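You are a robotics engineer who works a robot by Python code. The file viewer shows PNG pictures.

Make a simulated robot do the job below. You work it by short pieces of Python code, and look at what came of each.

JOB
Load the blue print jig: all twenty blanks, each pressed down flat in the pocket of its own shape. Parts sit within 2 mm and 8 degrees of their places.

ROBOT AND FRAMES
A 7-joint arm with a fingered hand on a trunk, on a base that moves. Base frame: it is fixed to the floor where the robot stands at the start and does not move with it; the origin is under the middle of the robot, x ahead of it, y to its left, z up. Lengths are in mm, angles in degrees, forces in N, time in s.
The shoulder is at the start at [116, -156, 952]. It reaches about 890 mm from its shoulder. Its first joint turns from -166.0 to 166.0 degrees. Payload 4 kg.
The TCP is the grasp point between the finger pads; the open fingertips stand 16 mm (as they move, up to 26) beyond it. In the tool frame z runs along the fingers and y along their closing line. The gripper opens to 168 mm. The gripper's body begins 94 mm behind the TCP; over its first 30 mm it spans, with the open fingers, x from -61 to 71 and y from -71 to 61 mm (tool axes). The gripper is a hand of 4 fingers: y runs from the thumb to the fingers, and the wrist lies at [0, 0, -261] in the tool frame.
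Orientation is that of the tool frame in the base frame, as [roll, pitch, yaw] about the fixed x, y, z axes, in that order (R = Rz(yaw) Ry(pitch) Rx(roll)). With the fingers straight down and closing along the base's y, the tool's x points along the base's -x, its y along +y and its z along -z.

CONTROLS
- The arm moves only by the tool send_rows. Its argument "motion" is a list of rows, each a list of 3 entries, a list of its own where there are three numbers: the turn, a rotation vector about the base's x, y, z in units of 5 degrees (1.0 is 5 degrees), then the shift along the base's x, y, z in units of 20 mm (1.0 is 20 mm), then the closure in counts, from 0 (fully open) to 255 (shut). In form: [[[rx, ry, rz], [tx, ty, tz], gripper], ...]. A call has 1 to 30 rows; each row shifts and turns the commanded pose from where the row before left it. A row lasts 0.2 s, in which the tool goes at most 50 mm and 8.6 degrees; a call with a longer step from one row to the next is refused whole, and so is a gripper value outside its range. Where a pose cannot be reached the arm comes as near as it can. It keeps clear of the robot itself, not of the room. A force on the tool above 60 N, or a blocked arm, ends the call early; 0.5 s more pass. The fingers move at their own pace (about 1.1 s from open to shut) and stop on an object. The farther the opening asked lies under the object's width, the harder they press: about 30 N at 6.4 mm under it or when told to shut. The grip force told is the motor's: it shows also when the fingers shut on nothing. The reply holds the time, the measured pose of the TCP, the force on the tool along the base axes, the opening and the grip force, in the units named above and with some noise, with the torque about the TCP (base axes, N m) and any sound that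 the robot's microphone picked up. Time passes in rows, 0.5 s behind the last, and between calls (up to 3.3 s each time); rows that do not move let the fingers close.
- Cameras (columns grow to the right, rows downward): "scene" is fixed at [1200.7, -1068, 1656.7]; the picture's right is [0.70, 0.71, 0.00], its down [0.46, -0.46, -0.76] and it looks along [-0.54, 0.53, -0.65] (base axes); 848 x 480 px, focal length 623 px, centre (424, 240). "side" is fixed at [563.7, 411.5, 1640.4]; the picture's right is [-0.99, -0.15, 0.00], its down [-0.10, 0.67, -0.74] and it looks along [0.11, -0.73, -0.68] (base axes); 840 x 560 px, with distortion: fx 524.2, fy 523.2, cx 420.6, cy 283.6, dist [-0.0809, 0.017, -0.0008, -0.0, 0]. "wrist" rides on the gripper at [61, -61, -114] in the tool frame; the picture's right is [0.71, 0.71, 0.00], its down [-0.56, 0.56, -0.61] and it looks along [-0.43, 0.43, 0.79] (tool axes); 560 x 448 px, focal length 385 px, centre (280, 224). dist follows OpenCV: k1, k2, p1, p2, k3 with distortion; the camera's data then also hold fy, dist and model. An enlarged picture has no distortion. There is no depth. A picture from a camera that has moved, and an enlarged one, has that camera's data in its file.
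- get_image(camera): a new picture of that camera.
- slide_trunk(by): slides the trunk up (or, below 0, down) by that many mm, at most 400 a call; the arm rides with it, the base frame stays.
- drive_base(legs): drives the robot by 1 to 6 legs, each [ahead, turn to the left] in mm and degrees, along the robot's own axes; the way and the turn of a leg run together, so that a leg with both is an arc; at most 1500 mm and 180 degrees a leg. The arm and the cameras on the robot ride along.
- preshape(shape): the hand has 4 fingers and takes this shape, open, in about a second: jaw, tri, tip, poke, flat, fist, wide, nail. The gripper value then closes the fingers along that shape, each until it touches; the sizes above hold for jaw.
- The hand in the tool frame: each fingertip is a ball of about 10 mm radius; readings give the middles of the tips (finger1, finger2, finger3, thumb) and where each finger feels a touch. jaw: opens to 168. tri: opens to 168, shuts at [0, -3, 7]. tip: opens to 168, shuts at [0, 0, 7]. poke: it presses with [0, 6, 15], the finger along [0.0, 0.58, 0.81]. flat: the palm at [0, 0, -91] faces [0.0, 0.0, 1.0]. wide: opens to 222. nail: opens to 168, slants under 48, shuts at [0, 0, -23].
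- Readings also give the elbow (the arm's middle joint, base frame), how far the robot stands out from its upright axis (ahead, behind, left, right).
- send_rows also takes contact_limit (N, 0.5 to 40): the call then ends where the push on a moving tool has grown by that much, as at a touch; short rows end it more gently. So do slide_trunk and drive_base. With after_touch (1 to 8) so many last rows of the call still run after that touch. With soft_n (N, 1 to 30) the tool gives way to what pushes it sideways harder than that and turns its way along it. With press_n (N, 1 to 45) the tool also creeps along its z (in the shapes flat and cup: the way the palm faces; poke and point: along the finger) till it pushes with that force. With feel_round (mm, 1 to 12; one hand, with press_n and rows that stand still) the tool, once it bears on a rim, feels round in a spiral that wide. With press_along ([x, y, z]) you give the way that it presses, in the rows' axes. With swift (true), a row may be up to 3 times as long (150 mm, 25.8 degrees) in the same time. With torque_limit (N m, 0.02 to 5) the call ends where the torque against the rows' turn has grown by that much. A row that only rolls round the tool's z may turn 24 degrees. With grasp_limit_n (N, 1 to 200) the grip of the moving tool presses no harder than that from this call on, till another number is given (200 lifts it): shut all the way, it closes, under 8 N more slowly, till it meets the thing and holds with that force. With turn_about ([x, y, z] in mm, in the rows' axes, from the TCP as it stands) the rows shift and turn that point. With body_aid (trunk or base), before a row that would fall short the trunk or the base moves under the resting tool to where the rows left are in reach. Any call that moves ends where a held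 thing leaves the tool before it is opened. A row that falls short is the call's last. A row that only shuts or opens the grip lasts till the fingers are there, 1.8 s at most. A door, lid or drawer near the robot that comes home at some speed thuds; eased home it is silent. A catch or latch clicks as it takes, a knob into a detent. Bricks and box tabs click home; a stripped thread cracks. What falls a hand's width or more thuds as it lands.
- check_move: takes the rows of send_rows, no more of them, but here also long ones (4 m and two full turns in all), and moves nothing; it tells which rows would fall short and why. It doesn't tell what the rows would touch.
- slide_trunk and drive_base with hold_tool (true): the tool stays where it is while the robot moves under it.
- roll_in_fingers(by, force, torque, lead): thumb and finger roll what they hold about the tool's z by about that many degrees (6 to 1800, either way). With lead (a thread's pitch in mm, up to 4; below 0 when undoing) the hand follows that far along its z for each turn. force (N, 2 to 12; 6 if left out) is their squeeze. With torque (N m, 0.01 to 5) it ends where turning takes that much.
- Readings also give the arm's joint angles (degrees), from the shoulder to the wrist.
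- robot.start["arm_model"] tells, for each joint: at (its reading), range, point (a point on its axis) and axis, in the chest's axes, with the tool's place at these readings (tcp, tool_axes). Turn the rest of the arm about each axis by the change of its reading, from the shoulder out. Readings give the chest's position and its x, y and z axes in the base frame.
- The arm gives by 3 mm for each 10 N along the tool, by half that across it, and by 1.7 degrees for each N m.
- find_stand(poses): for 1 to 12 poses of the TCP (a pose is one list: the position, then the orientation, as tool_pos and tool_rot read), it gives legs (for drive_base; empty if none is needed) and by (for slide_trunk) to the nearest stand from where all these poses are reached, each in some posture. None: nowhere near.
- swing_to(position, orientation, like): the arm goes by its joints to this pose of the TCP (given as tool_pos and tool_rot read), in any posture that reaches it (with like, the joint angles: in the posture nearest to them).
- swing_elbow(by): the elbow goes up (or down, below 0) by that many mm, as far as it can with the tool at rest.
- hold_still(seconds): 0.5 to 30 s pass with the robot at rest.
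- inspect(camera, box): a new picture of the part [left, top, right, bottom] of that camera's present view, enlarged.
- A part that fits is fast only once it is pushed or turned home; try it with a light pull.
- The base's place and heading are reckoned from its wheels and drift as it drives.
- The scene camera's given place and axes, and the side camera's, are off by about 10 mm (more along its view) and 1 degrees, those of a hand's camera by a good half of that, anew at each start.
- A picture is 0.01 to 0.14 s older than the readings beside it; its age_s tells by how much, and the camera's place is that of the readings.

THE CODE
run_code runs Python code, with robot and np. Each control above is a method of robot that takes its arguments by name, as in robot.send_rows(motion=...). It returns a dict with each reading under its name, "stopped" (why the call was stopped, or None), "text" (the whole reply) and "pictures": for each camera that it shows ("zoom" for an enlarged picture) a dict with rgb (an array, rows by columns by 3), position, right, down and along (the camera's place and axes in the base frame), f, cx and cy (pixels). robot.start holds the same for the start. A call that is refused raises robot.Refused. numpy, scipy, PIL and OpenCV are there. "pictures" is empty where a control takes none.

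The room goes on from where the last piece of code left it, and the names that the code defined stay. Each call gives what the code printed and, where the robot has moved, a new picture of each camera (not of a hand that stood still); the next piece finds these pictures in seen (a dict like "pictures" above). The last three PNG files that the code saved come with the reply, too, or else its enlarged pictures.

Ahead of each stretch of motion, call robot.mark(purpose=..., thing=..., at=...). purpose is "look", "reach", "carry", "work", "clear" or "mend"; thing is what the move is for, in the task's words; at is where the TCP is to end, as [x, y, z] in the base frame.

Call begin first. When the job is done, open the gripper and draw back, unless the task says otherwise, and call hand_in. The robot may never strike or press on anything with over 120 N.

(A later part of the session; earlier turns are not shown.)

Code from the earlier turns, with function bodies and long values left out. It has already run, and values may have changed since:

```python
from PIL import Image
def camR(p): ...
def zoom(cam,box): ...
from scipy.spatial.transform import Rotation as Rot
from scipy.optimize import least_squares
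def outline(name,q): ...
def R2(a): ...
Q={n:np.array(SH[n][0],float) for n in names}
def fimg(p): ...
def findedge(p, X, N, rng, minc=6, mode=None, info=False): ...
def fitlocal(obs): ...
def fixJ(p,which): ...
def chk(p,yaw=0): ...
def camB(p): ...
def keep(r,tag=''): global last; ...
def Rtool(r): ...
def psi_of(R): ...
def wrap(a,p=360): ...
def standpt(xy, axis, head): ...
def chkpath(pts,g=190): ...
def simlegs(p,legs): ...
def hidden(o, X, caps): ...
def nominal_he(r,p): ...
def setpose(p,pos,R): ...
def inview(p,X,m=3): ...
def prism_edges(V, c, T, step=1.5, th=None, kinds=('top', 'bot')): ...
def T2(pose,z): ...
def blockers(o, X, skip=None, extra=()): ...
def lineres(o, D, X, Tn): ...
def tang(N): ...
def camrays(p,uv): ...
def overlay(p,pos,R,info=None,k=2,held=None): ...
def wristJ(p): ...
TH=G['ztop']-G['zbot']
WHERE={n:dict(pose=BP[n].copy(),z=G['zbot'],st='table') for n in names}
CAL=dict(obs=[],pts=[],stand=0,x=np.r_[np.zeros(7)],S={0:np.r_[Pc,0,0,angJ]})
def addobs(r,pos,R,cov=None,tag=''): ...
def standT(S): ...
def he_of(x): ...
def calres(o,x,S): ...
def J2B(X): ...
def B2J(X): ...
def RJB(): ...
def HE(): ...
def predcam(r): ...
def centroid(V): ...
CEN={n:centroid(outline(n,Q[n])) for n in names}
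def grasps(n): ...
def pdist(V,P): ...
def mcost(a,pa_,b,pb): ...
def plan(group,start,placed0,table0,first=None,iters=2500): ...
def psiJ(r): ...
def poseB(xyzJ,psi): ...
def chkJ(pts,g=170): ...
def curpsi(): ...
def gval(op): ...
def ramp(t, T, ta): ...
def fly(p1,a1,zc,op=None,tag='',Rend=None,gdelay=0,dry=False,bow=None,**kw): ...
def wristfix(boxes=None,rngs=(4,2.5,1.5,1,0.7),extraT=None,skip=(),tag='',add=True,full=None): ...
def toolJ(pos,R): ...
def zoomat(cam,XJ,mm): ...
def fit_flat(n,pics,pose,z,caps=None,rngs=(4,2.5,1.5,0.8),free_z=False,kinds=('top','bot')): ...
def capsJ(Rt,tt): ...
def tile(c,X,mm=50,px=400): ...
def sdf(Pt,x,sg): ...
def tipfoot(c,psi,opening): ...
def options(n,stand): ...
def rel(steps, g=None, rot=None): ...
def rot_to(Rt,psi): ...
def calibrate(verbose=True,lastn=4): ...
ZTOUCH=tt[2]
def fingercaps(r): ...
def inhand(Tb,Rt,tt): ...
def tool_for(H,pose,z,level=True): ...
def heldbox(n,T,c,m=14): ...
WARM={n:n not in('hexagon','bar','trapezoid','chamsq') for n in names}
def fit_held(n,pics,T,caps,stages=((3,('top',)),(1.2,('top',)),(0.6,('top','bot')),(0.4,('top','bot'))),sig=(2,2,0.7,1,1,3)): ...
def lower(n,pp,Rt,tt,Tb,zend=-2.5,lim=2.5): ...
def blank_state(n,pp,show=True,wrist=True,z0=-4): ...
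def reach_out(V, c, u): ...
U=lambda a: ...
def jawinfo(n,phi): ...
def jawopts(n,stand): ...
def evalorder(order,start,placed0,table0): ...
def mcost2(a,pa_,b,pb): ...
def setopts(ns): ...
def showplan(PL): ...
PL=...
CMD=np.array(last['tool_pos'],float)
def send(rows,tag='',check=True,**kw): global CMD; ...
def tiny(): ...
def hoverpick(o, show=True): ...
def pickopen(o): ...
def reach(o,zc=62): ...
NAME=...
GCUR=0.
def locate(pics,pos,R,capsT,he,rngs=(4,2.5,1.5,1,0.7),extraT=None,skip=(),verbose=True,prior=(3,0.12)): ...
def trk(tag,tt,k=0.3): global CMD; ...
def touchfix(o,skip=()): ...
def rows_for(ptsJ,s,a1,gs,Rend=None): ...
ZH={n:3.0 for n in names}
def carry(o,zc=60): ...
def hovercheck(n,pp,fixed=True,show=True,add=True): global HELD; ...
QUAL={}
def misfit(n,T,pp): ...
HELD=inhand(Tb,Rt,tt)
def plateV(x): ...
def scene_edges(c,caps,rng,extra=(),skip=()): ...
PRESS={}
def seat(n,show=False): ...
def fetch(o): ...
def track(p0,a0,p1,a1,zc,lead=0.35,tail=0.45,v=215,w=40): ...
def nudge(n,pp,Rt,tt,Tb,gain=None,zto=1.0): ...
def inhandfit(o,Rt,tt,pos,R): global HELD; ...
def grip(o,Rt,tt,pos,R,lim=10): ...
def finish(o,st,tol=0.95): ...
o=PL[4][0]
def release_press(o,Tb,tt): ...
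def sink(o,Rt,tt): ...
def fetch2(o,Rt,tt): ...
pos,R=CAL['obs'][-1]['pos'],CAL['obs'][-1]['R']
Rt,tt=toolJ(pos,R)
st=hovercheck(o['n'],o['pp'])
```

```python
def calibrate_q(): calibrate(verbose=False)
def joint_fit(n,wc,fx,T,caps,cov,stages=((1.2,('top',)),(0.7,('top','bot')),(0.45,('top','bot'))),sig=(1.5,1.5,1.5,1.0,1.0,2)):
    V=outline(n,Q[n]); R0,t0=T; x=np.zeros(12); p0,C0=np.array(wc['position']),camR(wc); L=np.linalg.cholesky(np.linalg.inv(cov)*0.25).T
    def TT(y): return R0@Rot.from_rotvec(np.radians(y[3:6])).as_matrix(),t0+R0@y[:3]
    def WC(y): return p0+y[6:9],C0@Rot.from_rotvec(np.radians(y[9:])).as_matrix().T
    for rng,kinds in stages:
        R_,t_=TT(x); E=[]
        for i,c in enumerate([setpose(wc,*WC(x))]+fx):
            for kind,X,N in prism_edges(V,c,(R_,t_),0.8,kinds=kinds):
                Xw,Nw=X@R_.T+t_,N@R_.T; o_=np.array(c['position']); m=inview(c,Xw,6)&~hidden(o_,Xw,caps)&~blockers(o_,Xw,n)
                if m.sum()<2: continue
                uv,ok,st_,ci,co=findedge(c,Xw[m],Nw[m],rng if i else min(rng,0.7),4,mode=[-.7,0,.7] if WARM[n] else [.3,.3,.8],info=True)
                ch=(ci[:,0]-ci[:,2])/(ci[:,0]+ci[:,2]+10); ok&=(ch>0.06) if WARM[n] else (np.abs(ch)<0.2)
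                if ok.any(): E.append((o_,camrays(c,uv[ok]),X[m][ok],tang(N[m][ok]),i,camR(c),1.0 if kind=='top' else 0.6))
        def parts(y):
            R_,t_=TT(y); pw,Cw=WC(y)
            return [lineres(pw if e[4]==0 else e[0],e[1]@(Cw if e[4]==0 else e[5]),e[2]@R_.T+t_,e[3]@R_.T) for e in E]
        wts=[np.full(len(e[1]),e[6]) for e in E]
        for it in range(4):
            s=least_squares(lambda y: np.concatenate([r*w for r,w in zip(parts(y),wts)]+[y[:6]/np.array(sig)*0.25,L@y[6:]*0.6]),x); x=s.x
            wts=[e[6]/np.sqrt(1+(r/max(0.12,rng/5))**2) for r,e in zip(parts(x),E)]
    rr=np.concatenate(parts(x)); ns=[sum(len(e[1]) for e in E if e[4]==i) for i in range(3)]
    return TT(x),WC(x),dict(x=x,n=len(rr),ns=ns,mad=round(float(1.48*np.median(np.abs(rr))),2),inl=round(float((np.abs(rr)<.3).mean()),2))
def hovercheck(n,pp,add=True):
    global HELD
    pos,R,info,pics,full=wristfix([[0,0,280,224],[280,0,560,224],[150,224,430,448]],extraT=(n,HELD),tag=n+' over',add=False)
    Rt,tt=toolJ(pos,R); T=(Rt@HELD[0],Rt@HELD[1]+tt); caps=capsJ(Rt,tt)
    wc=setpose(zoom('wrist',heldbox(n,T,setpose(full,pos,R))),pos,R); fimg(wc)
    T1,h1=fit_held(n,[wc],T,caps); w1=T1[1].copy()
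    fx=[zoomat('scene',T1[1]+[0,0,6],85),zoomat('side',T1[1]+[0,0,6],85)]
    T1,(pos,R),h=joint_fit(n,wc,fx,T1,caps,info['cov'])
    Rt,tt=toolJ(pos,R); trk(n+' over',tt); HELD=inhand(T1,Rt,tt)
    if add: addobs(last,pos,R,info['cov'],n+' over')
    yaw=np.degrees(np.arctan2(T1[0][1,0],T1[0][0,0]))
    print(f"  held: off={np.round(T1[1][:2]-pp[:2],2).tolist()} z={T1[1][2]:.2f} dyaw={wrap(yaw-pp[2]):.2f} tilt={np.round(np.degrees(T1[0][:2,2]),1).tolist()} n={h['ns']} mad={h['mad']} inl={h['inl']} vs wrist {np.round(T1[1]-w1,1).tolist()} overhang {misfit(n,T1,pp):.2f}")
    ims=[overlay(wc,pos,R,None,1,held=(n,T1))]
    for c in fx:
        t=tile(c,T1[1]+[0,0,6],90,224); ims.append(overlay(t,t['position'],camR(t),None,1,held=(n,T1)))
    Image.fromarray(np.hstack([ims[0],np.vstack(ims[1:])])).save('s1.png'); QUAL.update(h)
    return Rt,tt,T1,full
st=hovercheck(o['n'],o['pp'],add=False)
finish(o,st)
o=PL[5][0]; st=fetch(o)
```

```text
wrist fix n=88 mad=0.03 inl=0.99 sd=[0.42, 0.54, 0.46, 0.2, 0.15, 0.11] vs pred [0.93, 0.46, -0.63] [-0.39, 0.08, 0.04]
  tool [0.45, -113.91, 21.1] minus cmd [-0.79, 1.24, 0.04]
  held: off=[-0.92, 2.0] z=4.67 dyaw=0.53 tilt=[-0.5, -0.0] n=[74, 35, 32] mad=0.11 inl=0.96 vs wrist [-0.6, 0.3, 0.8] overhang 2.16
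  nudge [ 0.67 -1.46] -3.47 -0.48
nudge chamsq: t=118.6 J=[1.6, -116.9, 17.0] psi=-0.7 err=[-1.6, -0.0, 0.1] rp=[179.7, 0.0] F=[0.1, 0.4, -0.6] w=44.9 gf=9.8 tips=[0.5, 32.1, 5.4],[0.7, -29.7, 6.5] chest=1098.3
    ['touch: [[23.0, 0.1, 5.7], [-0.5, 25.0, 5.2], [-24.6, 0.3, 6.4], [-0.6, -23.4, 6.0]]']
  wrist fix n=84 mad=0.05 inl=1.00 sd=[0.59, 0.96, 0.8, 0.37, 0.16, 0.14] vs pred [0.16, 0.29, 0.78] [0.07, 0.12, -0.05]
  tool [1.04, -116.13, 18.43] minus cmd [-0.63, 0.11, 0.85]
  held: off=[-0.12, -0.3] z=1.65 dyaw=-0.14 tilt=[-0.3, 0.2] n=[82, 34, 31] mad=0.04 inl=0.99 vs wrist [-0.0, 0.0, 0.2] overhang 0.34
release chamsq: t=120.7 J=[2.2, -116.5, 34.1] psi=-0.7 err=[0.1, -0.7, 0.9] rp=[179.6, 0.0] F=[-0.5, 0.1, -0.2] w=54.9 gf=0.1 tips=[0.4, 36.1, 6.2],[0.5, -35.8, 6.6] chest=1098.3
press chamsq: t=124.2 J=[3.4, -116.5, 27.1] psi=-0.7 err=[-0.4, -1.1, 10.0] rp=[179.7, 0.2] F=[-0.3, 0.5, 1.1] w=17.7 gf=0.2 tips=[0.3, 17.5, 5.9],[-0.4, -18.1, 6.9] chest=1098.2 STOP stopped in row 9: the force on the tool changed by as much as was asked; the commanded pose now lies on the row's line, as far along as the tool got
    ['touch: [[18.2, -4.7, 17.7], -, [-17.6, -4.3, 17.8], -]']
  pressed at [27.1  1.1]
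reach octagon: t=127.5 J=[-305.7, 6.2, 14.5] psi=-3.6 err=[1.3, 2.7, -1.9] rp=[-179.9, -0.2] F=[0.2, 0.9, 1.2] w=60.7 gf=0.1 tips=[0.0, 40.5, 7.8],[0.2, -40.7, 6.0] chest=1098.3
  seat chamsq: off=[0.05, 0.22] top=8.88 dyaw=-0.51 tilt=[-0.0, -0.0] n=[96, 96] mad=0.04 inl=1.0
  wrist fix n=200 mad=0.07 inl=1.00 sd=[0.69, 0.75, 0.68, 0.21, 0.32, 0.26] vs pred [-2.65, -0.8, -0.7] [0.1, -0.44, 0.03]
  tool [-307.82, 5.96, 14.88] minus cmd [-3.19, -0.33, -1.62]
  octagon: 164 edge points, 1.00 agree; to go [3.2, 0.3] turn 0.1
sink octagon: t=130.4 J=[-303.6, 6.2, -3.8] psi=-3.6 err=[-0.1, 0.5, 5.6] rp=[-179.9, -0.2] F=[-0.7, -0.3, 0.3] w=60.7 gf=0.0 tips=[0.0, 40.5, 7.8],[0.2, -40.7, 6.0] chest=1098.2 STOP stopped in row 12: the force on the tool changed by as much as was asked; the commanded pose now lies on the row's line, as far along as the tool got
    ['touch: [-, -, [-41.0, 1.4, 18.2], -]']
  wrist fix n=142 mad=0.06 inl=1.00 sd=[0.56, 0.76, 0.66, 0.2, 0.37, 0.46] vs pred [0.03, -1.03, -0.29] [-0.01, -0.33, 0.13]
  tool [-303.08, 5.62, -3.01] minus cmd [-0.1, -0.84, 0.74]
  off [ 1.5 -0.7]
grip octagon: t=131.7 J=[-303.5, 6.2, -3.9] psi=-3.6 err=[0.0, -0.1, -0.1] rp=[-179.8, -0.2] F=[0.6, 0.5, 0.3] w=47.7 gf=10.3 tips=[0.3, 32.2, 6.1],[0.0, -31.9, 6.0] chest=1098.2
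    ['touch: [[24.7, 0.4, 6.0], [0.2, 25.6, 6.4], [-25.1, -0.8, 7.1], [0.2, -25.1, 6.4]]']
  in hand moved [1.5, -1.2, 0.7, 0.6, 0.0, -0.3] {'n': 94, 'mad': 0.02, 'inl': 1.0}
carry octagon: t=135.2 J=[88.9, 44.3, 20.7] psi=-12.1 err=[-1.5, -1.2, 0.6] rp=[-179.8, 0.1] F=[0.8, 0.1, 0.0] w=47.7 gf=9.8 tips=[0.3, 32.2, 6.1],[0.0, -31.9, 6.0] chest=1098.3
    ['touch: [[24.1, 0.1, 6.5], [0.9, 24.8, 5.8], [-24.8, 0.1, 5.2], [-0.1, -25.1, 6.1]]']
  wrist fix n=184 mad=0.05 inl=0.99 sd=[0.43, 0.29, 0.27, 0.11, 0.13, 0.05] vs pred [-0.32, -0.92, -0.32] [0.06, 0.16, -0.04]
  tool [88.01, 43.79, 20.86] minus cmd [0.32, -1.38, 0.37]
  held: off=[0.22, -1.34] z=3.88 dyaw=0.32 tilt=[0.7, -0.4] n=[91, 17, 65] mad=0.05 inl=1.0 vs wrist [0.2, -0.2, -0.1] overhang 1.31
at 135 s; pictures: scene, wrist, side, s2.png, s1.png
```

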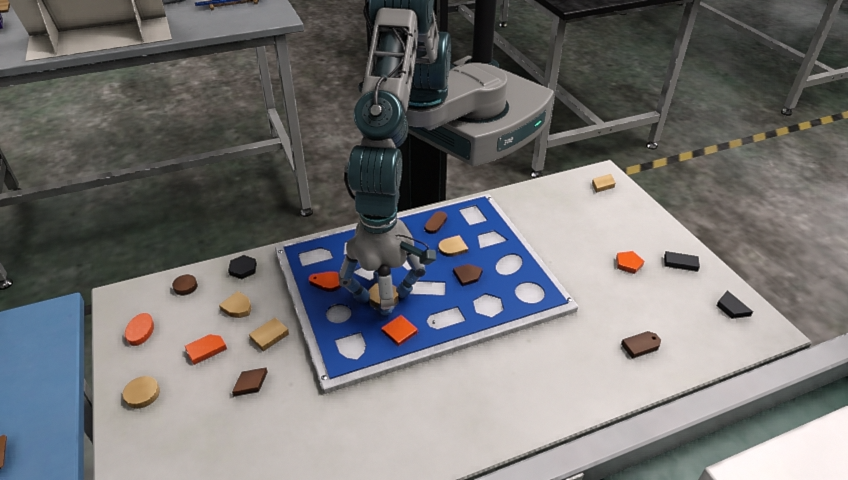

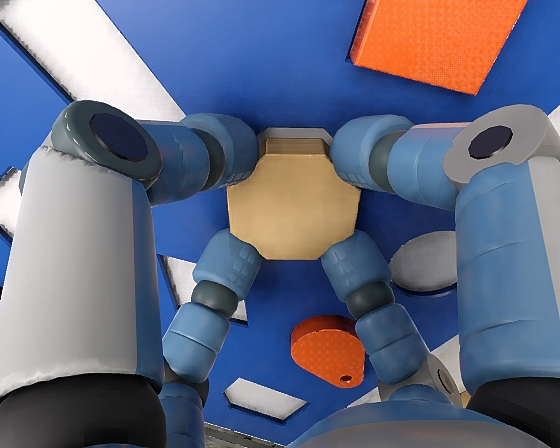

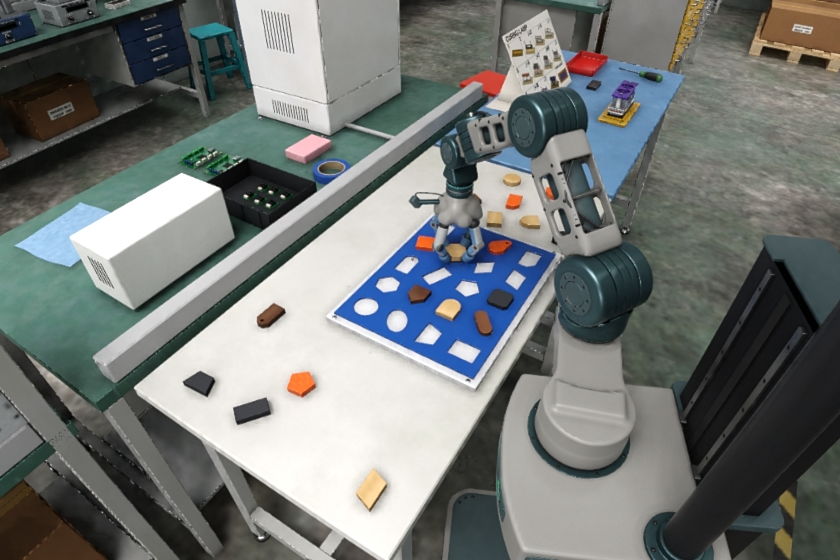

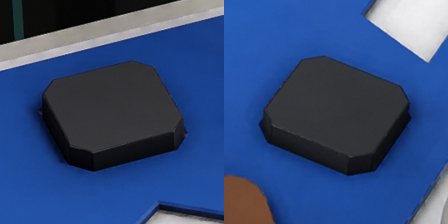

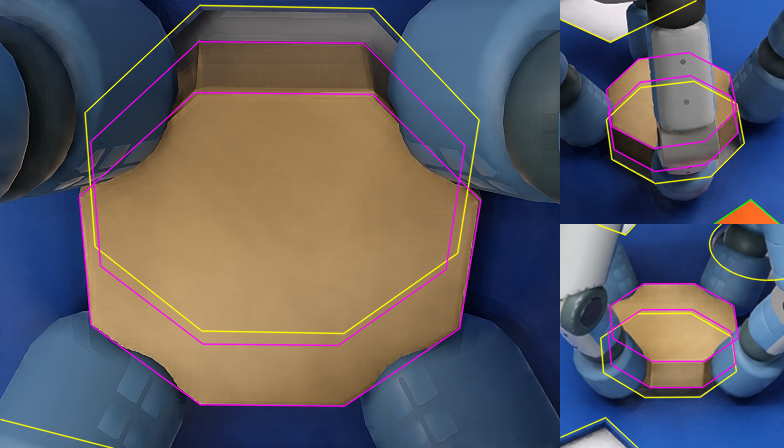

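```python
finish(o,st); calibrate_q()
o=PL[6][0]; st=fetch(o)
```

```text
nudge [-0.12  0.74] -2.68 -0.29
nudge octagon: t=136.0 J=[88.2, 47.0, 16.0] psi=-12.6 err=[2.1, -0.2, -2.0] rp=[-179.8, 0.0] F=[-0.9, 0.2, 0.5] w=47.7 gf=9.9 tips=[0.3, 32.2, 6.1],[0.0, -31.9, 6.0] chest=1098.3
    ['touch: [[25.2, -0.6, 5.8], [0.4, 24.8, 5.9], [-26.3, 0.4, 8.0], [0.7, -25.1, 5.8]]']
  wrist fix n=141 mad=0.05 inl=1.00 sd=[0.47, 0.29, 0.3, 0.11, 0.14, 0.05] vs pred [0.26, -0.33, 1.17] [-0.02, 0.13, -0.01]
  tool [88.05, 46.97, 17.71] minus cmd [0.39, 1.47, -0.2]
  held: off=[0.21, 1.93] z=0.84 dyaw=-0.19 tilt=[0.7, -0.5] n=[93, 16, 64] mad=0.05 inl=1.0 vs wrist [0.2, -0.2, -0.1] overhang 1.97
  nudge [-0.15 -1.34] 0 0
nudge octagon: t=136.5 J=[88.0, 46.6, 16.3] psi=-12.6 err=[0.9, -0.3, 0.3] rp=[-179.8, 0.0] F=[0.1, 0.0, 1.0] w=47.7 gf=9.7 tips=[0.3, 32.2, 6.1],[0.0, -31.9, 6.0] chest=1098.3
    ['touch: [[24.6, -0.2, 6.1], [0.4, 25.1, 6.6], [-26.2, -0.2, 7.1], [-0.5, -24.6, 6.0]]']
  wrist fix n=146 mad=0.06 inl=1.00 sd=[0.47, 0.3, 0.29, 0.11, 0.14, 0.06] vs pred [0.11, -0.96, 0.89] [-0.03, 0.14, -0.03]
  tool [87.64, 45.94, 17.77] minus cmd [0.01, 1.34, -0.08]
  held: off=[-0.16, 0.91] z=0.88 dyaw=-0.18 tilt=[0.6, -0.5] n=[92, 16, 65] mad=0.03 inl=1.0 vs wrist [0.1, -0.1, -0.1] overhang 0.89
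release octagon: t=138.2 J=[88.4, 45.3, 33.4] psi=-12.6 err=[-1.4, 0.2, 0.3] rp=[-179.8, 0.0] F=[-0.2, 0.4, 0.2] w=56.9 gf=0.0 tips=[-0.4, 36.4, 5.6],[-0.4, -36.8, 5.6] chest=1098.3
press octagon: t=141.3 J=[88.2, 46.4, 26.6] psi=-12.7 err=[1.1, -0.2, 10.2] rp=[-179.9, -0.1] F=[-0.1, -0.5, 2.7] w=16.9 gf=0.1 tips=[-0.1, 17.8, 6.2],[-0.3, -18.2, 6.8] chest=1098.2 STOP stopped in row 9: the force on the tool changed by as much as was asked; the commanded pose now lies on the row's line, as far along as the tool got
    ['touch: [[18.7, 1.1, 18.0], [-1.2, 17.8, 17.7], [-18.7, 2.2, 18.0], -]']
  pressed at [26.6  2.7]
reach tag: t=145.1 J=[-292.6, 294.7, 16.0] psi=-8.6 err=[-1.1, 2.7, -0.5] rp=[-179.8, 0.6] F=[0.6, -0.9, -0.6] w=73.0 gf=0.0 tips=[-0.2, 46.6, 6.9],[-0.6, -46.0, 6.4] chest=1095.9
  seat octagon: off=[-0.15, -0.05] top=9.26 dyaw=0.56 tilt=[-0.8, 0.1] n=[92, 0] mad=0.02 inl=1.0
  wrist fix n=210 mad=0.03 inl=1.00 sd=[0.61, 0.59, 0.4, 0.19, 0.2, 0.13] vs pred [0.25, 0.3, -0.12] [-0.31, -0.02, -0.18]
  tool [-292.82, 294.63, 16.99] minus cmd [-1.76, -0.84, 0.49]
  tag: 193 edge points, 1.00 agree; to go [1.8, 0.8] turn 0.1
sink tag: t=147.6 J=[-290.0, 297.1, -4.8] psi=-8.7 err=[1.1, -1.9, 5.2] rp=[180.0, 0.0] F=[-1.0, -0.7, 1.2] w=72.6 gf=0.1 tips=[-0.2, 46.6, 6.9],[-0.6, -46.0, 6.4] chest=1098.7 STOP stopped in row 10: the force on the tool changed by as much as was asked; the commanded pose now lies on the row's line, as far along as the tool got
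  wrist fix n=151 mad=0.03 inl=1.00 sd=[0.55, 0.5, 0.46, 0.2, 0.2, 0.15] vs pred [0.21, -1.33, 0.72] [0.0, 0.03, 0.01]
  tool [-290.12, 296.18, -3.41] minus cmd [0.24, 0.37, 1.36]
  off [0.9 0.7]
grip tag: t=149.3 J=[-290.0, 297.3, -4.6] psi=-8.7 err=[0.2, 0.0, 0.2] rp=[180.0, -0.1] F=[0.1, 0.1, 1.9] w=53.9 gf=0.1 tips=[0.0, 40.5, 6.6],[0.8, -40.8, 6.3] chest=1098.7
    ['touch: [[22.0, 0.7, 15.7], -, [-19.0, -0.6, 5.9], -]']
grip on tag: t=150.1 J=[-290.0, 297.1, -5.1] psi=-8.7 err=[-0.2, 0.1, -0.5] rp=[180.0, 0.0] F=[-0.7, 0.6, 0.8] w=52.1 gf=10.3 tips=[-0.3, 37.8, 5.3],[-0.7, -39.1, 5.2] chest=1098.7
    ['touch: [[15.2, 1.3, 6.3], [-0.6, 30.8, 6.2], [-19.0, -0.5, 5.8], [1.4, -32.5, 5.9]]']
  in hand moved [-0.9, 1.7, 0.2, -0.1, 0.3, -2.1] {'n': 30, 'mad': 0.03, 'inl': 1.0}
carry tag: t=156.4 J=[4.5, 123.7, 21.6] psi=174.5 err=[-1.1, -0.3, 0.7] rp=[-179.8, -0.2] F=[0.3, -1.2, -0.7] w=51.9 gf=9.8 tips=[-0.3, 37.8, 5.3],[-0.7, -39.1, 5.2] chest=1100.8
    ['touch: [[14.6, 1.4, 6.5], [-1.9, 31.0, 5.8], [-19.3, -1.5, 6.1], [1.3, -32.4, 5.7]]']
  wrist fix n=95 mad=0.06 inl=1.00 sd=[0.57, 0.54, 0.33, 0.19, 0.16, 0.14] vs pred [-1.41, 1.2, 2.33] [-0.51, -0.54, -0.39]
  tool [5.09, 123.66, 23.37] minus cmd [1.5, 0.17, 1.79]
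  held: off=[2.03, -0.31] z=6.52 dyaw=-0.50 tilt=[-0.2, 0.9] n=[65, 24, 54] mad=0.05 inl=1.0 vs wrist [0.3, -0.4, 0.2] overhang 2.09
at 156 s; pictures: scene, wrist, side, s2.png, s1.png
```

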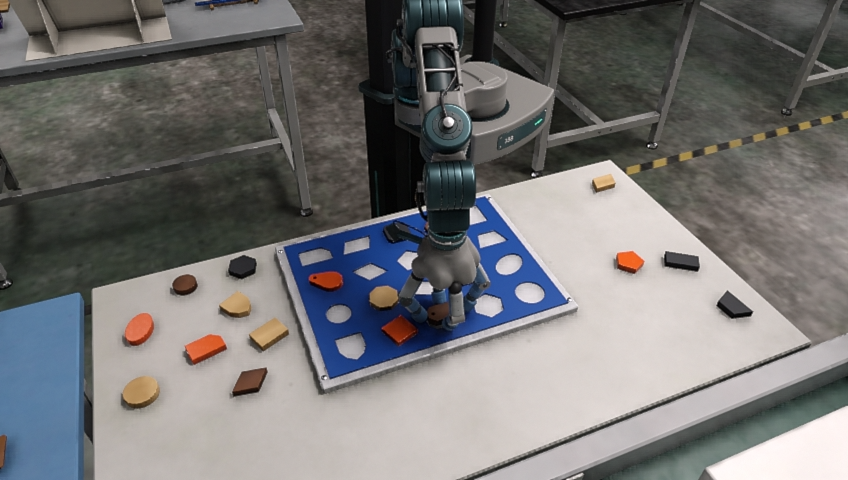

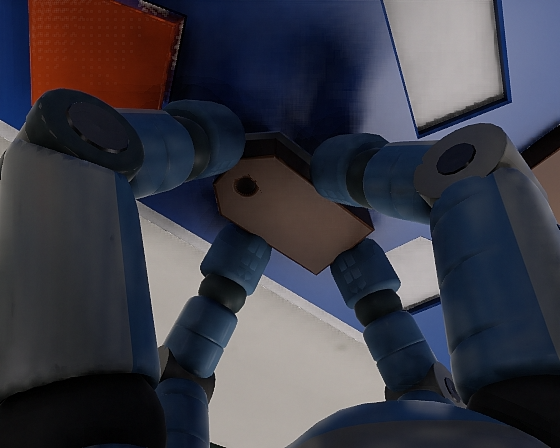

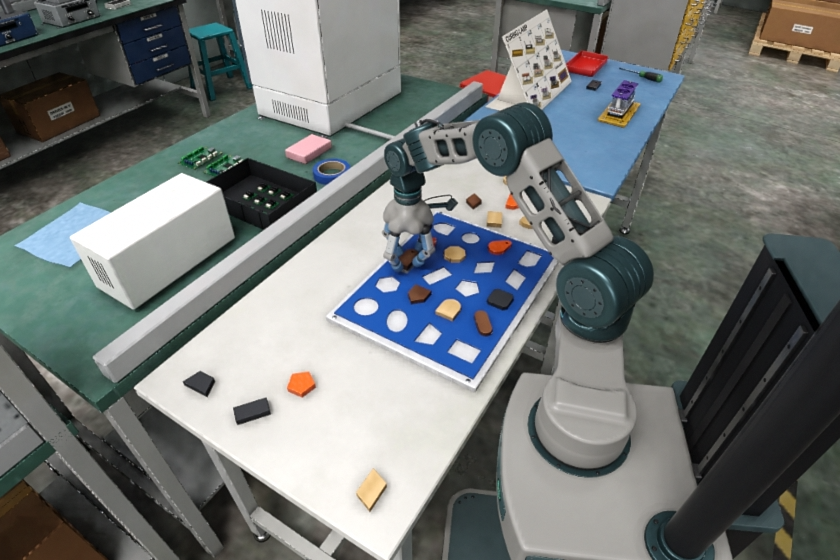

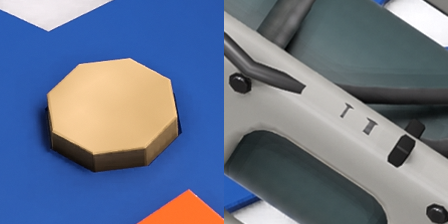

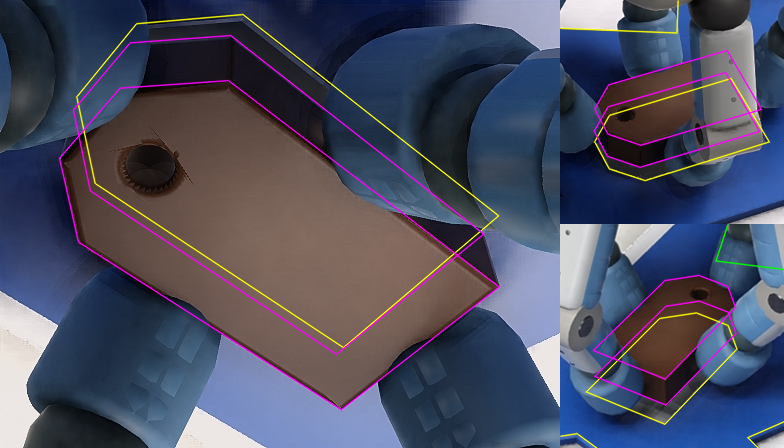

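```python
finish(o,st,tol=0.85); calibrate_q()
o=PL[7][0]; st=fetch(o)
```

```text
nudge [-1.43  0.22] -5.32 0.45
nudge tag: t=157.2 J=[4.2, 122.2, 16.4] psi=175.0 err=[-2.0, -0.4, 0.2] rp=[-179.9, -0.2] F=[-0.1, -0.5, 0.2] w=51.9 gf=10.1 tips=[-0.3, 37.8, 5.3],[-0.7, -39.1, 5.2] chest=1099.6
    ['touch: [[14.9, 1.5, 6.2], [-0.7, 31.1, 6.2], [-19.9, -0.1, 6.0], [1.5, -31.2, 6.0]]']
  wrist fix n=81 mad=0.03 inl=1.00 sd=[0.65, 0.76, 0.42, 0.27, 0.17, 0.14] vs pred [-0.75, 1.64, 0.6] [0.04, -0.1, 0.01]
  tool [3.93, 123.65, 17.64] minus cmd [1.33, -0.11, 0.87]
  held: off=[0.44, 0.09] z=0.57 dyaw=0.31 tilt=[-0.3, 0.7] n=[62, 24, 55] mad=0.03 inl=1.0 vs wrist [-0.2, 0.2, -0.1] overhang 0.48
release tag: t=159.1 J=[4.1, 122.6, 32.6] psi=175.0 err=[0.4, -0.0, -0.8] rp=[-179.9, -0.2] F=[0.9, -0.8, 0.7] w=69.5 gf=0.1 tips=[-0.1, 44.0, 7.3],[0.0, -43.9, 6.1] chest=1099.5
press tag: t=162.5 J=[3.6, 124.1, 26.0] psi=175.1 err=[1.5, -0.1, 10.4] rp=[-179.9, -0.1] F=[0.4, -0.6, 3.9] w=17.2 gf=0.1 tips=[0.1, 17.9, 6.8],[0.3, -18.5, 7.1] chest=1099.5 STOP stopped in row 9: the force on the tool changed by as much as was asked; the commanded pose now lies on the row's line, as far along as the tool got
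    ['touch: [-, [-2.1, 17.9, 17.8], -, -]']
  pressed at [26.   3.9]
reach trapezoid: t=166.7 J=[-495.2, 286.7, 13.2] psi=185.3 err=[1.4, -0.4, -3.3] rp=[180.0, -0.3] F=[-0.3, -0.4, 0.1] w=59.4 gf=0.0 tips=[0.0, 39.3, 7.0],[0.0, -39.4, 7.4] chest=1099.1
  seat octagon: off=[-0.25, -0.68] top=8.89 dyaw=0.36 tilt=[-0.6, -0.7] n=[92, 92] mad=0.05 inl=1.0
  seat tag: off=[0.08, -0.37] top=8.74 dyaw=-0.47 tilt=[0.2, -0.5] n=[115, 21] mad=0.02 inl=1.0
  wrist fix n=151 mad=0.02 inl=1.00 sd=[0.57, 1.0, 0.47, 0.32, 0.2, 0.18] vs pred [0.14, -0.06, 1.3] [-0.15, 0.0, 0.01]
  tool [-494.73, 286.05, 15.0] minus cmd [0.96, 1.15, -1.5]
  trapezoid: 144 edge points, 1.00 agree; to go [-1.0, -1.1] turn -0.2
sink trapezoid: t=169.4 J=[-495.7, 284.5, -4.8] psi=184.7 err=[-1.4, 0.5, 6.0] rp=[-179.8, 0.2] F=[0.3, -0.1, 1.1] w=59.8 gf=0.0 tips=[0.0, 39.3, 7.0],[0.0, -39.4, 7.4] chest=1099.1 STOP stopped in row 11: the force on the tool changed by as much as was asked; the commanded pose now lies on the row's line, as far along as the tool got
    ['touch: [[42.0, 3.7, 17.2], [2.6, 40.7, 18.3], -, -]']
  wrist fix n=118 mad=0.01 inl=1.00 sd=[0.54, 0.52, 0.51, 0.18, 0.2, 0.16] vs pred [-0.01, 0.2, 0.97] [0.01, -0.0, 0.09]
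  tool [-495.44, 284.33, -3.19] minus cmd [0.53, -0.23, 1.63]
  off [ 0.2 -0.6]
grip trapezoid: t=171.4 J=[-495.9, 284.6, -5.0] psi=184.8 err=[0.1, 0.1, -0.2] rp=[-179.8, 0.2] F=[0.0, 0.3, 1.0] w=37.5 gf=9.6 tips=[-0.3, 26.4, 6.0],[0.0, -24.1, 6.1] chest=1099.1
    ['touch: [[24.7, 2.3, 6.2], [0.5, 19.0, 6.8], [-24.3, 2.6, 6.1], [0.0, -16.4, 6.2]]']
  in hand moved [-0.6, 0.9, 0.2, -0.0, 0.1, -0.2] {'n': 65, 'mad': 0.01, 'inl': 1.0}
carry trapezoid: t=175.5 J=[-165.6, -36.2, 21.4] psi=89.7 err=[-0.5, -0.2, 1.2] rp=[179.8, 0.2] F=[-0.1, -0.2, -0.7] w=37.2 gf=9.9 tips=[-0.3, 26.4, 6.0],[0.0, -24.1, 6.1] chest=1096.6
    ['touch: [[24.5, 1.9, 5.9], [-0.2, 19.6, 6.3], [-25.7, 2.4, 6.1], [0.0, -17.0, 6.0]]']
  wrist fix n=131 mad=0.05 inl=1.00 sd=[0.3, 0.39, 0.59, 0.15, 0.12, 0.06] vs pred [0.43, -1.39, -0.15] [0.01, 0.12, 0.07]
  tool [-165.75, -37.84, 21.6] minus cmd [0.11, -1.96, 0.77]
  held: off=[0.4, -1.57] z=4.09 dyaw=-0.08 tilt=[0.3, -0.1] n=[65, 64, 32] mad=0.06 inl=0.96 vs wrist [0.1, 0.2, -0.4] overhang 1.59
at 175 s; pictures: scene, wrist, side, s2.png, s1.png
```

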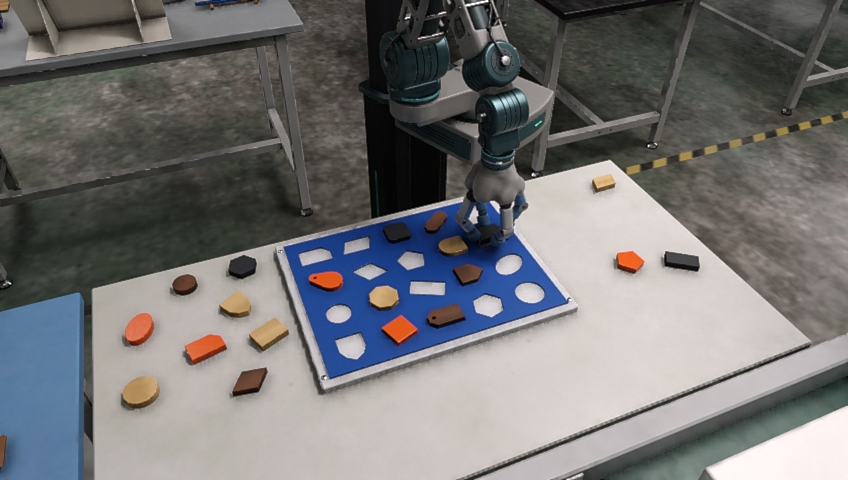

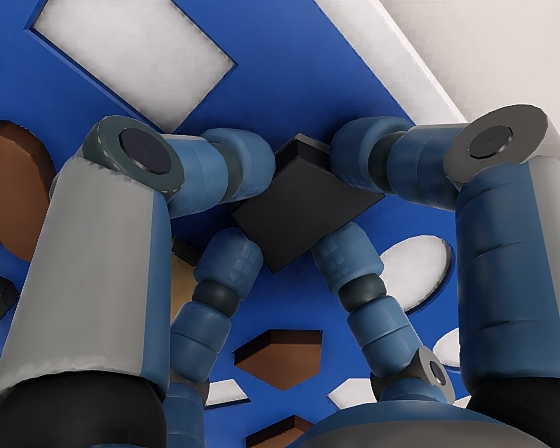

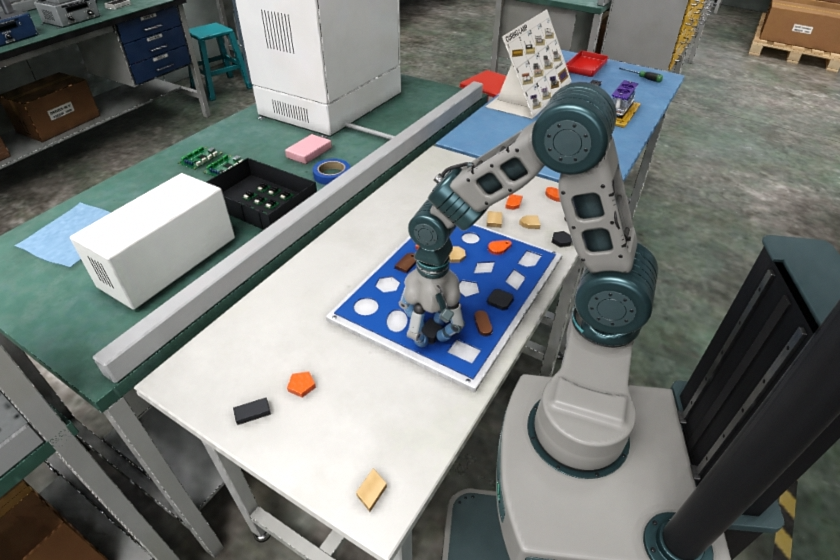

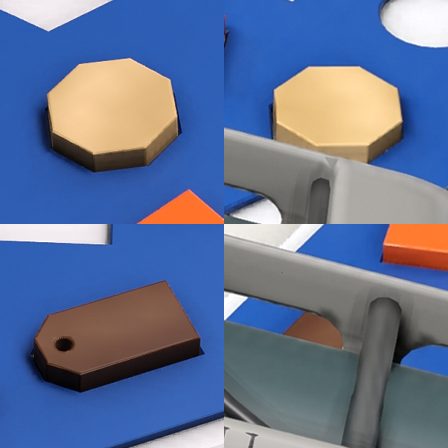

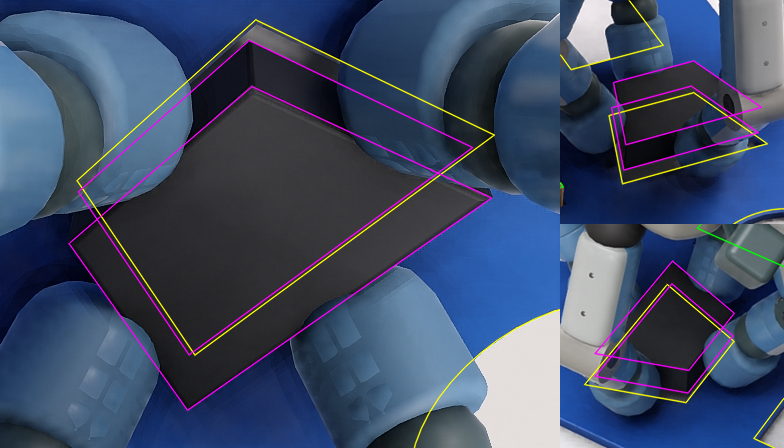

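```python
def nudge(n,pp,Rt,tt,Tb,gain=None,zto=1.0):
    yaw=np.degrees(np.arctan2(Tb[0][1,0],Tb[0][0,0])); dy=wrap(pp[2]-yaw); dy=dy*0.85 if abs(dy)>0.35 and n not in('disc','coin') else 0
    d0=pp[:2]-Tb[1][:2]; d=d0*max(0.45,1-0.6/np.linalg.norm(d0)); dz=min(0,zto-Tb[1][2])
    if dz<-1.5: d=0.5*d+0.5*(d0+(tt-B2J(CMD))[:2])
    print('  nudge',np.round(d,2),round(dz,2),round(dy,2))
    robot.mark(purpose='carry',thing=NAME[n],at=J2B(tt+np.r_[d,dz]).round(0).tolist())
    return send(rel([[d[0]*.6,d[1]*.6,dz*.4],[d[0]*.4,d[1]*.4,dz*.6]],rot=([0,0,dy],[.6,.4])),'nudge '+n,check=False)
finish(o,st); calibrate_q()
o=PL[8][0]; st=fetch(o)
```

```text
nudge [-0.28  0.59] -2.89 0
nudge trapezoid: t=176.2 J=[-165.4, -36.8, 17.9] psi=89.7 err=[-1.3, 0.1, -0.6] rp=[179.8, 0.2] F=[0.5, -0.7, -0.8] w=37.0 gf=10.2 tips=[-0.3, 26.4, 6.0],[0.0, -24.1, 6.1] chest=1096.6
    ['touch: [[24.6, 1.5, 6.3], [0.9, 18.3, 6.2], [-24.6, 1.9, 5.9], [-0.4, -16.4, 6.2]]']
  wrist fix n=113 mad=0.05 inl=1.00 sd=[0.32, 0.46, 0.64, 0.18, 0.12, 0.06] vs pred [0.58, 0.64, -0.07] [0.01, 0.1, 0.1]
  tool [-165.46, -36.4, 18.29] minus cmd [0.65, -0.53, 0.13]
  held: off=[0.77, -0.14] z=0.59 dyaw=-0.03 tilt=[-0.3, -0.3] n=[67, 65, 37] mad=0.05 inl=0.99 vs wrist [0.2, 0.1, -0.2] overhang 0.79
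release trapezoid: t=178.0 J=[-164.3, -36.1, 33.6] psi=89.7 err=[0.2, -1.3, -0.6] rp=[179.7, 0.3] F=[-0.3, 1.0, 0.9] w=54.8 gf=0.0 tips=[0.3, 36.5, 6.8],[1.0, -37.1, 6.4] chest=1096.6
press trapezoid: t=180.2 J=[-166.8, -31.4, 26.2] psi=89.8 err=[2.1, 1.3, 9.7] rp=[179.7, 0.2] F=[1.1, -0.5, 4.0] w=16.8 gf=0.0 tips=[0.0, 18.6, 6.8],[-0.1, -18.4, 7.6] chest=1096.6 STOP stopped in row 9: the force on the tool changed by as much as was asked; the commanded pose now lies on the row's line, as far along as the tool got
    ['touch: [[17.9, -2.9, 18.2], -, [-19.9, -2.7, 18.1], [0.8, -18.8, 18.2]]']
  pressed at [26.2  4. ]
reach bar: t=183.8 J=[-488.5, 155.6, 15.8] psi=54.3 err=[-0.9, -1.7, -0.7] rp=[-179.6, -0.4] F=[-0.8, 0.1, -0.6] w=71.4 gf=0.1 tips=[0.2, 45.0, 6.9],[-0.2, -46.2, 6.7] chest=1098.2
  seat tag: off=[0.05, -0.34] top=8.76 dyaw=-0.34 tilt=[0.0, -0.4] n=[115, 45] mad=0.02 inl=1.0
  seat trapezoid: off=[0.04, 0.23] top=8.84 dyaw=-0.17 tilt=[0.0, -0.0] n=[86, 116] mad=0.03 inl=1.0
  wrist fix n=205 mad=0.02 inl=1.00 sd=[0.38, 0.62, 0.46, 0.21, 0.13, 0.1] vs pred [-0.55, 0.49, 0.11] [-0.02, -0.03, -0.02]
  tool [-489.48, 155.91, 16.61] minus cmd [0.61, 1.59, 0.11]
  bar: 188 edge points, 1.00 agree; to go [-0.6, -1.6] turn -0.1
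sink bar: t=186.2 J=[-489.3, 154.0, -3.9] psi=54.3 err=[-0.4, 0.5, 5.9] rp=[-180.0, -0.1] F=[-0.3, 0.4, -0.4] w=73.0 gf=0.1 tips=[0.2, 45.0, 6.9],[0.3, -45.7, 6.0] chest=1098.2 STOP stopped in row 9: the force on the tool changed by as much as was asked; the commanded pose now lies on the row's line, as far along as the tool got
  wrist fix n=179 mad=0.03 inl=1.00 sd=[0.34, 0.63, 0.49, 0.24, 0.16, 0.11] vs pred [-0.55, -0.11, -0.0] [-0.03, 0.09, -0.04]
  tool [-490.47, 153.64, -3.39] minus cmd [-0.16, -0.12, 0.51]
  off [-0.4 -0.7]
grip bar: t=188.5 J=[-489.1, 153.9, -4.1] psi=54.3 err=[-0.1, -0.1, -0.2] rp=[-180.0, -0.1] F=[-0.7, -1.0, -0.6] w=39.8 gf=9.9 tips=[0.7, 23.4, 6.2],[-0.6, -21.1, 6.3] chest=1098.2
    ['touch: [[30.7, -0.5, 5.3], [-0.1, 16.6, 6.3], [-30.8, 0.4, 5.7], [0.7, -16.6, 6.1]]']
  in hand moved [0.3, 0.1, 0.3, -0.2, 0.2, -0.0] {'n': 93, 'mad': 0.01, 'inl': 1.0}
carry bar: t=192.7 J=[4.8, 45.7, 20.9] psi=64.5 err=[0.5, -1.2, 0.7] rp=[-179.9, -0.2] F=[0.3, 0.1, -0.3] w=39.8 gf=10.1 tips=[0.7, 23.4, 6.2],[-0.6, -21.1, 6.3] chest=1099.9
    ['touch: [[31.0, 0.3, 5.5], [0.1, 17.2, 5.1], [-30.9, -0.4, 6.0], [0.5, -15.4, 6.3]]']
  wrist fix n=155 mad=0.11 inl=0.95 sd=[0.29, 0.47, 0.41, 0.13, 0.11, 0.08] vs pred [0.58, 0.35, -0.12] [-0.01, 0.02, 0.03]
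  tool [4.87, 45.95, 21.5] minus cmd [2.24, 1.32, 1.0]
  held: off=[1.99, 1.44] z=4.68 dyaw=-0.39 tilt=[0.3, 0.2] n=[91, 47, 71] mad=0.04 inl=1.0 vs wrist [-0.1, 0.0, 0.3] overhang 2.36
at 193 s; pictures: scene, wrist, side, s2.png, s1.png
```

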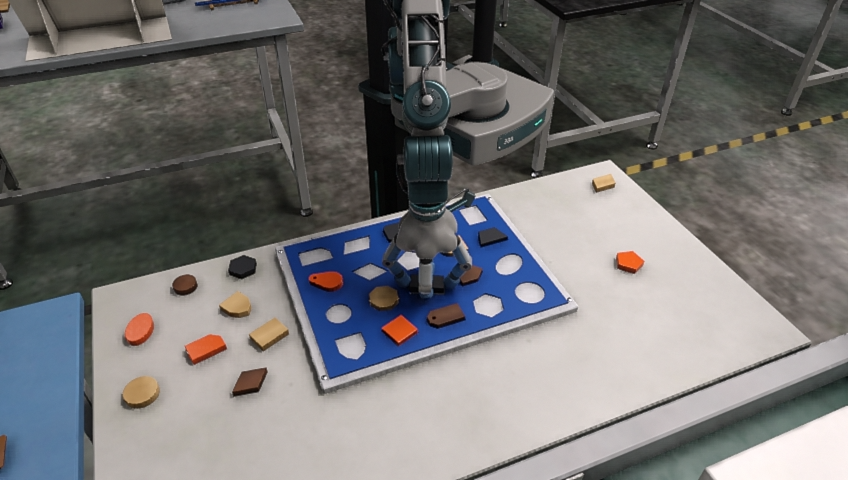

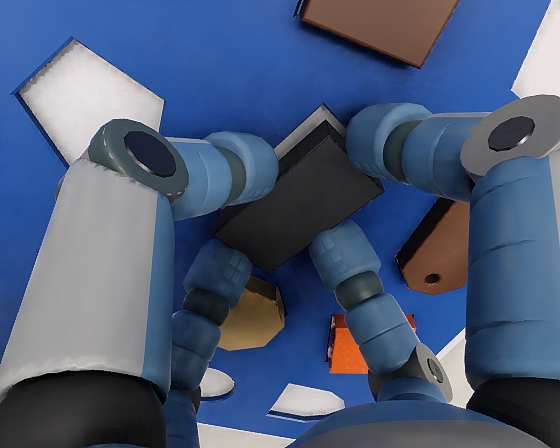

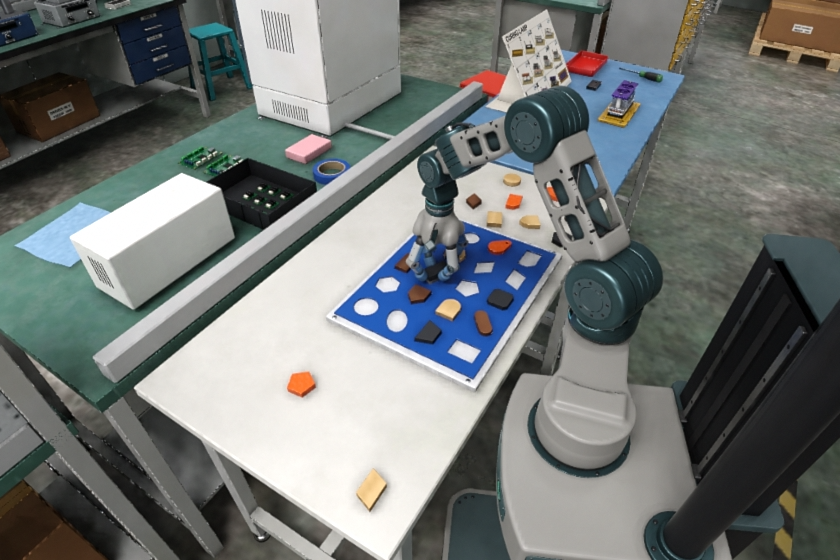

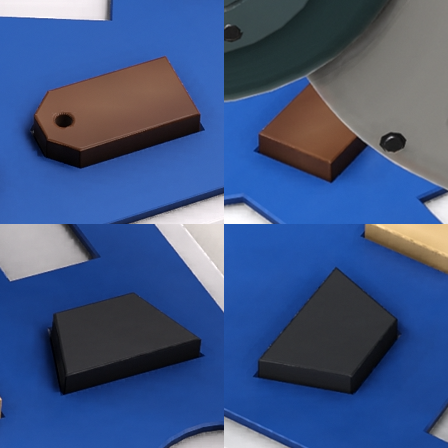

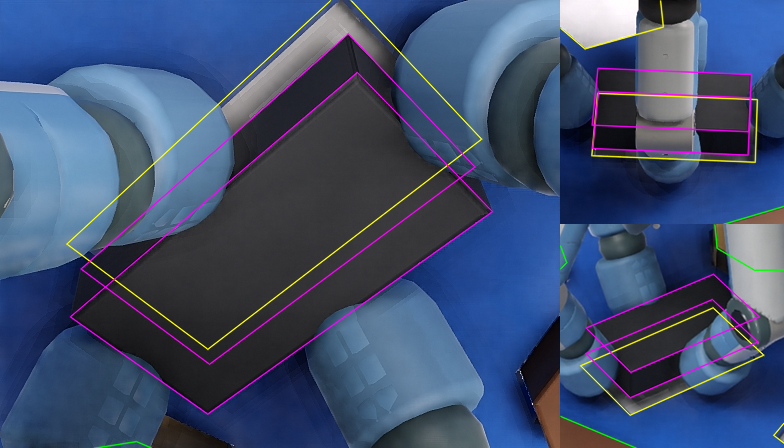

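```python
finish(o,st); calibrate_q()
o=PL[9][0]; st=fetch(o)
```

```text
nudge [-0.97 -0.8 ] -3.48 0.33
nudge bar: t=193.4 J=[4.4, 44.1, 18.3] psi=65.1 err=[-0.9, -0.2, 0.9] rp=[-179.9, -0.2] F=[0.1, 0.3, 0.1] w=39.8 gf=10.2 tips=[0.7, 23.4, 6.2],[-0.6, -21.1, 6.3] chest=1099.9
    ['touch: [[30.9, -0.1, 6.6], [0.3, 17.5, 5.9], [-30.8, -0.1, 6.3], [-0.1, -14.2, 6.2]]']
  wrist fix n=109 mad=0.07 inl=0.98 sd=[0.28, 0.47, 0.54, 0.14, 0.13, 0.07] vs pred [0.3, 0.87, -0.61] [-0.04, 0.08, -0.07]
  tool [4.12, 44.68, 18.2] minus cmd [1.78, 0.46, 0.91]
  held: off=[1.35, 0.21] z=1.24 dyaw=0.11 tilt=[0.2, 0.1] n=[88, 47, 72] mad=0.05 inl=1.0 vs wrist [0.0, 0.1, 0.0] overhang 1.16
  nudge [-0.76 -0.12] -0.04 0
nudge bar: t=194.2 J=[1.7, 45.4, 17.5] psi=65.1 err=[2.0, 1.3, -0.8] rp=[-179.9, -0.1] F=[0.1, -0.9, 0.3] w=39.8 gf=9.7 tips=[0.7, 23.4, 6.2],[-0.6, -21.1, 6.3] chest=1099.9
    ['touch: [[30.7, 0.2, 6.6], [0.2, 17.3, 5.8], [-31.8, 0.3, 6.0], [0.6, -15.1, 6.2]]']
  wrist fix n=109 mad=0.07 inl=0.92 sd=[0.28, 0.45, 0.54, 0.14, 0.13, 0.07] vs pred [1.08, -0.61, 0.47] [0.03, 0.14, -0.06]
  tool [2.06, 44.61, 18.46] minus cmd [-0.04, 0.37, 0.93]
  held: off=[-0.77, 0.12] z=1.59 dyaw=0.09 tilt=[0.2, 0.2] n=[90, 48, 73] mad=0.05 inl=0.99 vs wrist [0.1, 0.1, 0.1] overhang 0.78
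release bar: t=196.4 J=[0.7, 45.2, 32.4] psi=65.1 err=[0.2, 0.9, -1.1] rp=[-179.9, -0.1] F=[0.3, 0.0, -0.4] w=66.8 gf=0.1 tips=[0.1, 42.3, 7.1],[0.8, -42.8, 7.5] chest=1099.9
press bar: t=199.3 J=[3.4, 44.1, 25.9] psi=65.1 err=[-2.1, -2.0, 10.5] rp=[-180.0, -0.1] F=[0.7, -0.2, 1.6] w=17.0 gf=0.1 tips=[-0.1, 18.5, 7.1],[0.0, -18.3, 6.9] chest=1095.4 STOP stopped in row 9: the force on the tool changed by as much as was asked; the commanded pose now lies on the row's line, as far along as the tool got
    ['touch: [[18.7, 0.0, 18.5], -, [-17.6, 0.1, 17.6], -]']
  pressed at [25.9  1.6]
reach pentagon: t=202.8 J=[-396.6, 117.6, 16.5] psi=69.0 err=[-0.6, 3.5, 0.0] rp=[179.6, -0.1] F=[-0.5, 0.6, -0.3] w=60.1 gf=0.2 tips=[0.2, 40.1, 6.7],[-0.3, -40.5, 6.9] chest=1095.3
  seat bar: off=[0.01, 0.55] top=8.81 dyaw=-0.08 tilt=[0.1, 0.1] n=[74, 111] mad=0.02 inl=1.0
  wrist fix n=164 mad=0.08 inl=1.00 sd=[0.55, 0.73, 0.56, 0.25, 0.2, 0.18] vs pred [0.4, 0.29, 1.2] [-0.04, -0.0, 0.02]
  tool [-396.63, 117.64, 18.39] minus cmd [-1.81, -2.18, 1.89]
  pentagon: 164 edge points, 1.00 agree; to go [1.8, 2.2] turn 0.1
sink pentagon: t=204.9 J=[-394.9, 120.5, -4.1] psi=69.0 err=[0.9, -0.6, 6.8] rp=[179.6, -0.1] F=[-0.4, 0.5, 0.8] w=60.9 gf=0.2 tips=[0.2, 40.1, 6.7],[-0.3, -40.5, 6.9] chest=1095.2 STOP stopped in row 8: the force on the tool changed by as much as was asked; the commanded pose now lies on the row's line, as far along as the tool got
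    ['touch: [[41.8, -5.0, 17.6], -, -, -]']
  wrist fix n=139 mad=0.08 inl=1.00 sd=[0.51, 0.61, 0.54, 0.2, 0.21, 0.24] vs pred [-0.14, 0.01, 0.21] [-0.02, -0.01, 0.17]
  tool [-395.6, 120.44, -3.2] minus cmd [-1.67, -0.46, 0.89]
  off [-0.8  0.6]
grip pentagon: t=205.8 J=[-395.1, 120.5, -3.8] psi=69.0 err=[0.1, 0.1, 0.3] rp=[179.6, -0.2] F=[0.2, 0.5, 0.3] w=46.6 gf=9.7 tips=[0.1, 32.7, 6.5],[0.1, -32.6, 7.4] chest=1095.3
    ['touch: [[27.9, 1.5, 9.8], [2.2, 25.8, 7.2], [-26.1, 1.4, 7.3], [1.0, -26.2, 7.0]]']
  in hand moved [-0.3, 1.1, -0.5, 0.1, 0.2, 0.0] {'n': 102, 'mad': 0.02, 'inl': 1.0}
carry pentagon: t=209.6 J=[2.6, -32.9, 22.0] psi=45.2 err=[-0.5, -0.4, 0.5] rp=[-179.6, 0.2] F=[0.1, 0.8, -0.8] w=46.9 gf=10.3 tips=[0.1, 32.7, 5.7],[-0.3, -32.4, 6.0] chest=1096.6
    ['touch: [[26.0, 3.0, 6.5], [2.0, 25.4, 6.2], [-25.8, 1.7, 6.0], [0.8, -25.3, 6.1]]']
  wrist fix n=128 mad=0.08 inl=0.97 sd=[0.26, 0.52, 0.67, 0.17, 0.15, 0.08] vs pred [1.36, 0.09, 0.47] [-0.06, 0.22, -0.07]
  tool [3.02, -33.15, 22.55] minus cmd [0.43, -0.78, 1.05]
  held: off=[0.6, -0.29] z=5.51 dyaw=0.16 tilt=[0.8, 0.8] n=[97, 36, 64] mad=0.05 inl=1.0 vs wrist [-0.0, -0.1, -0.2] overhang 0.63
at 210 s; pictures: scene, wrist, side, s2.png, s1.png
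```

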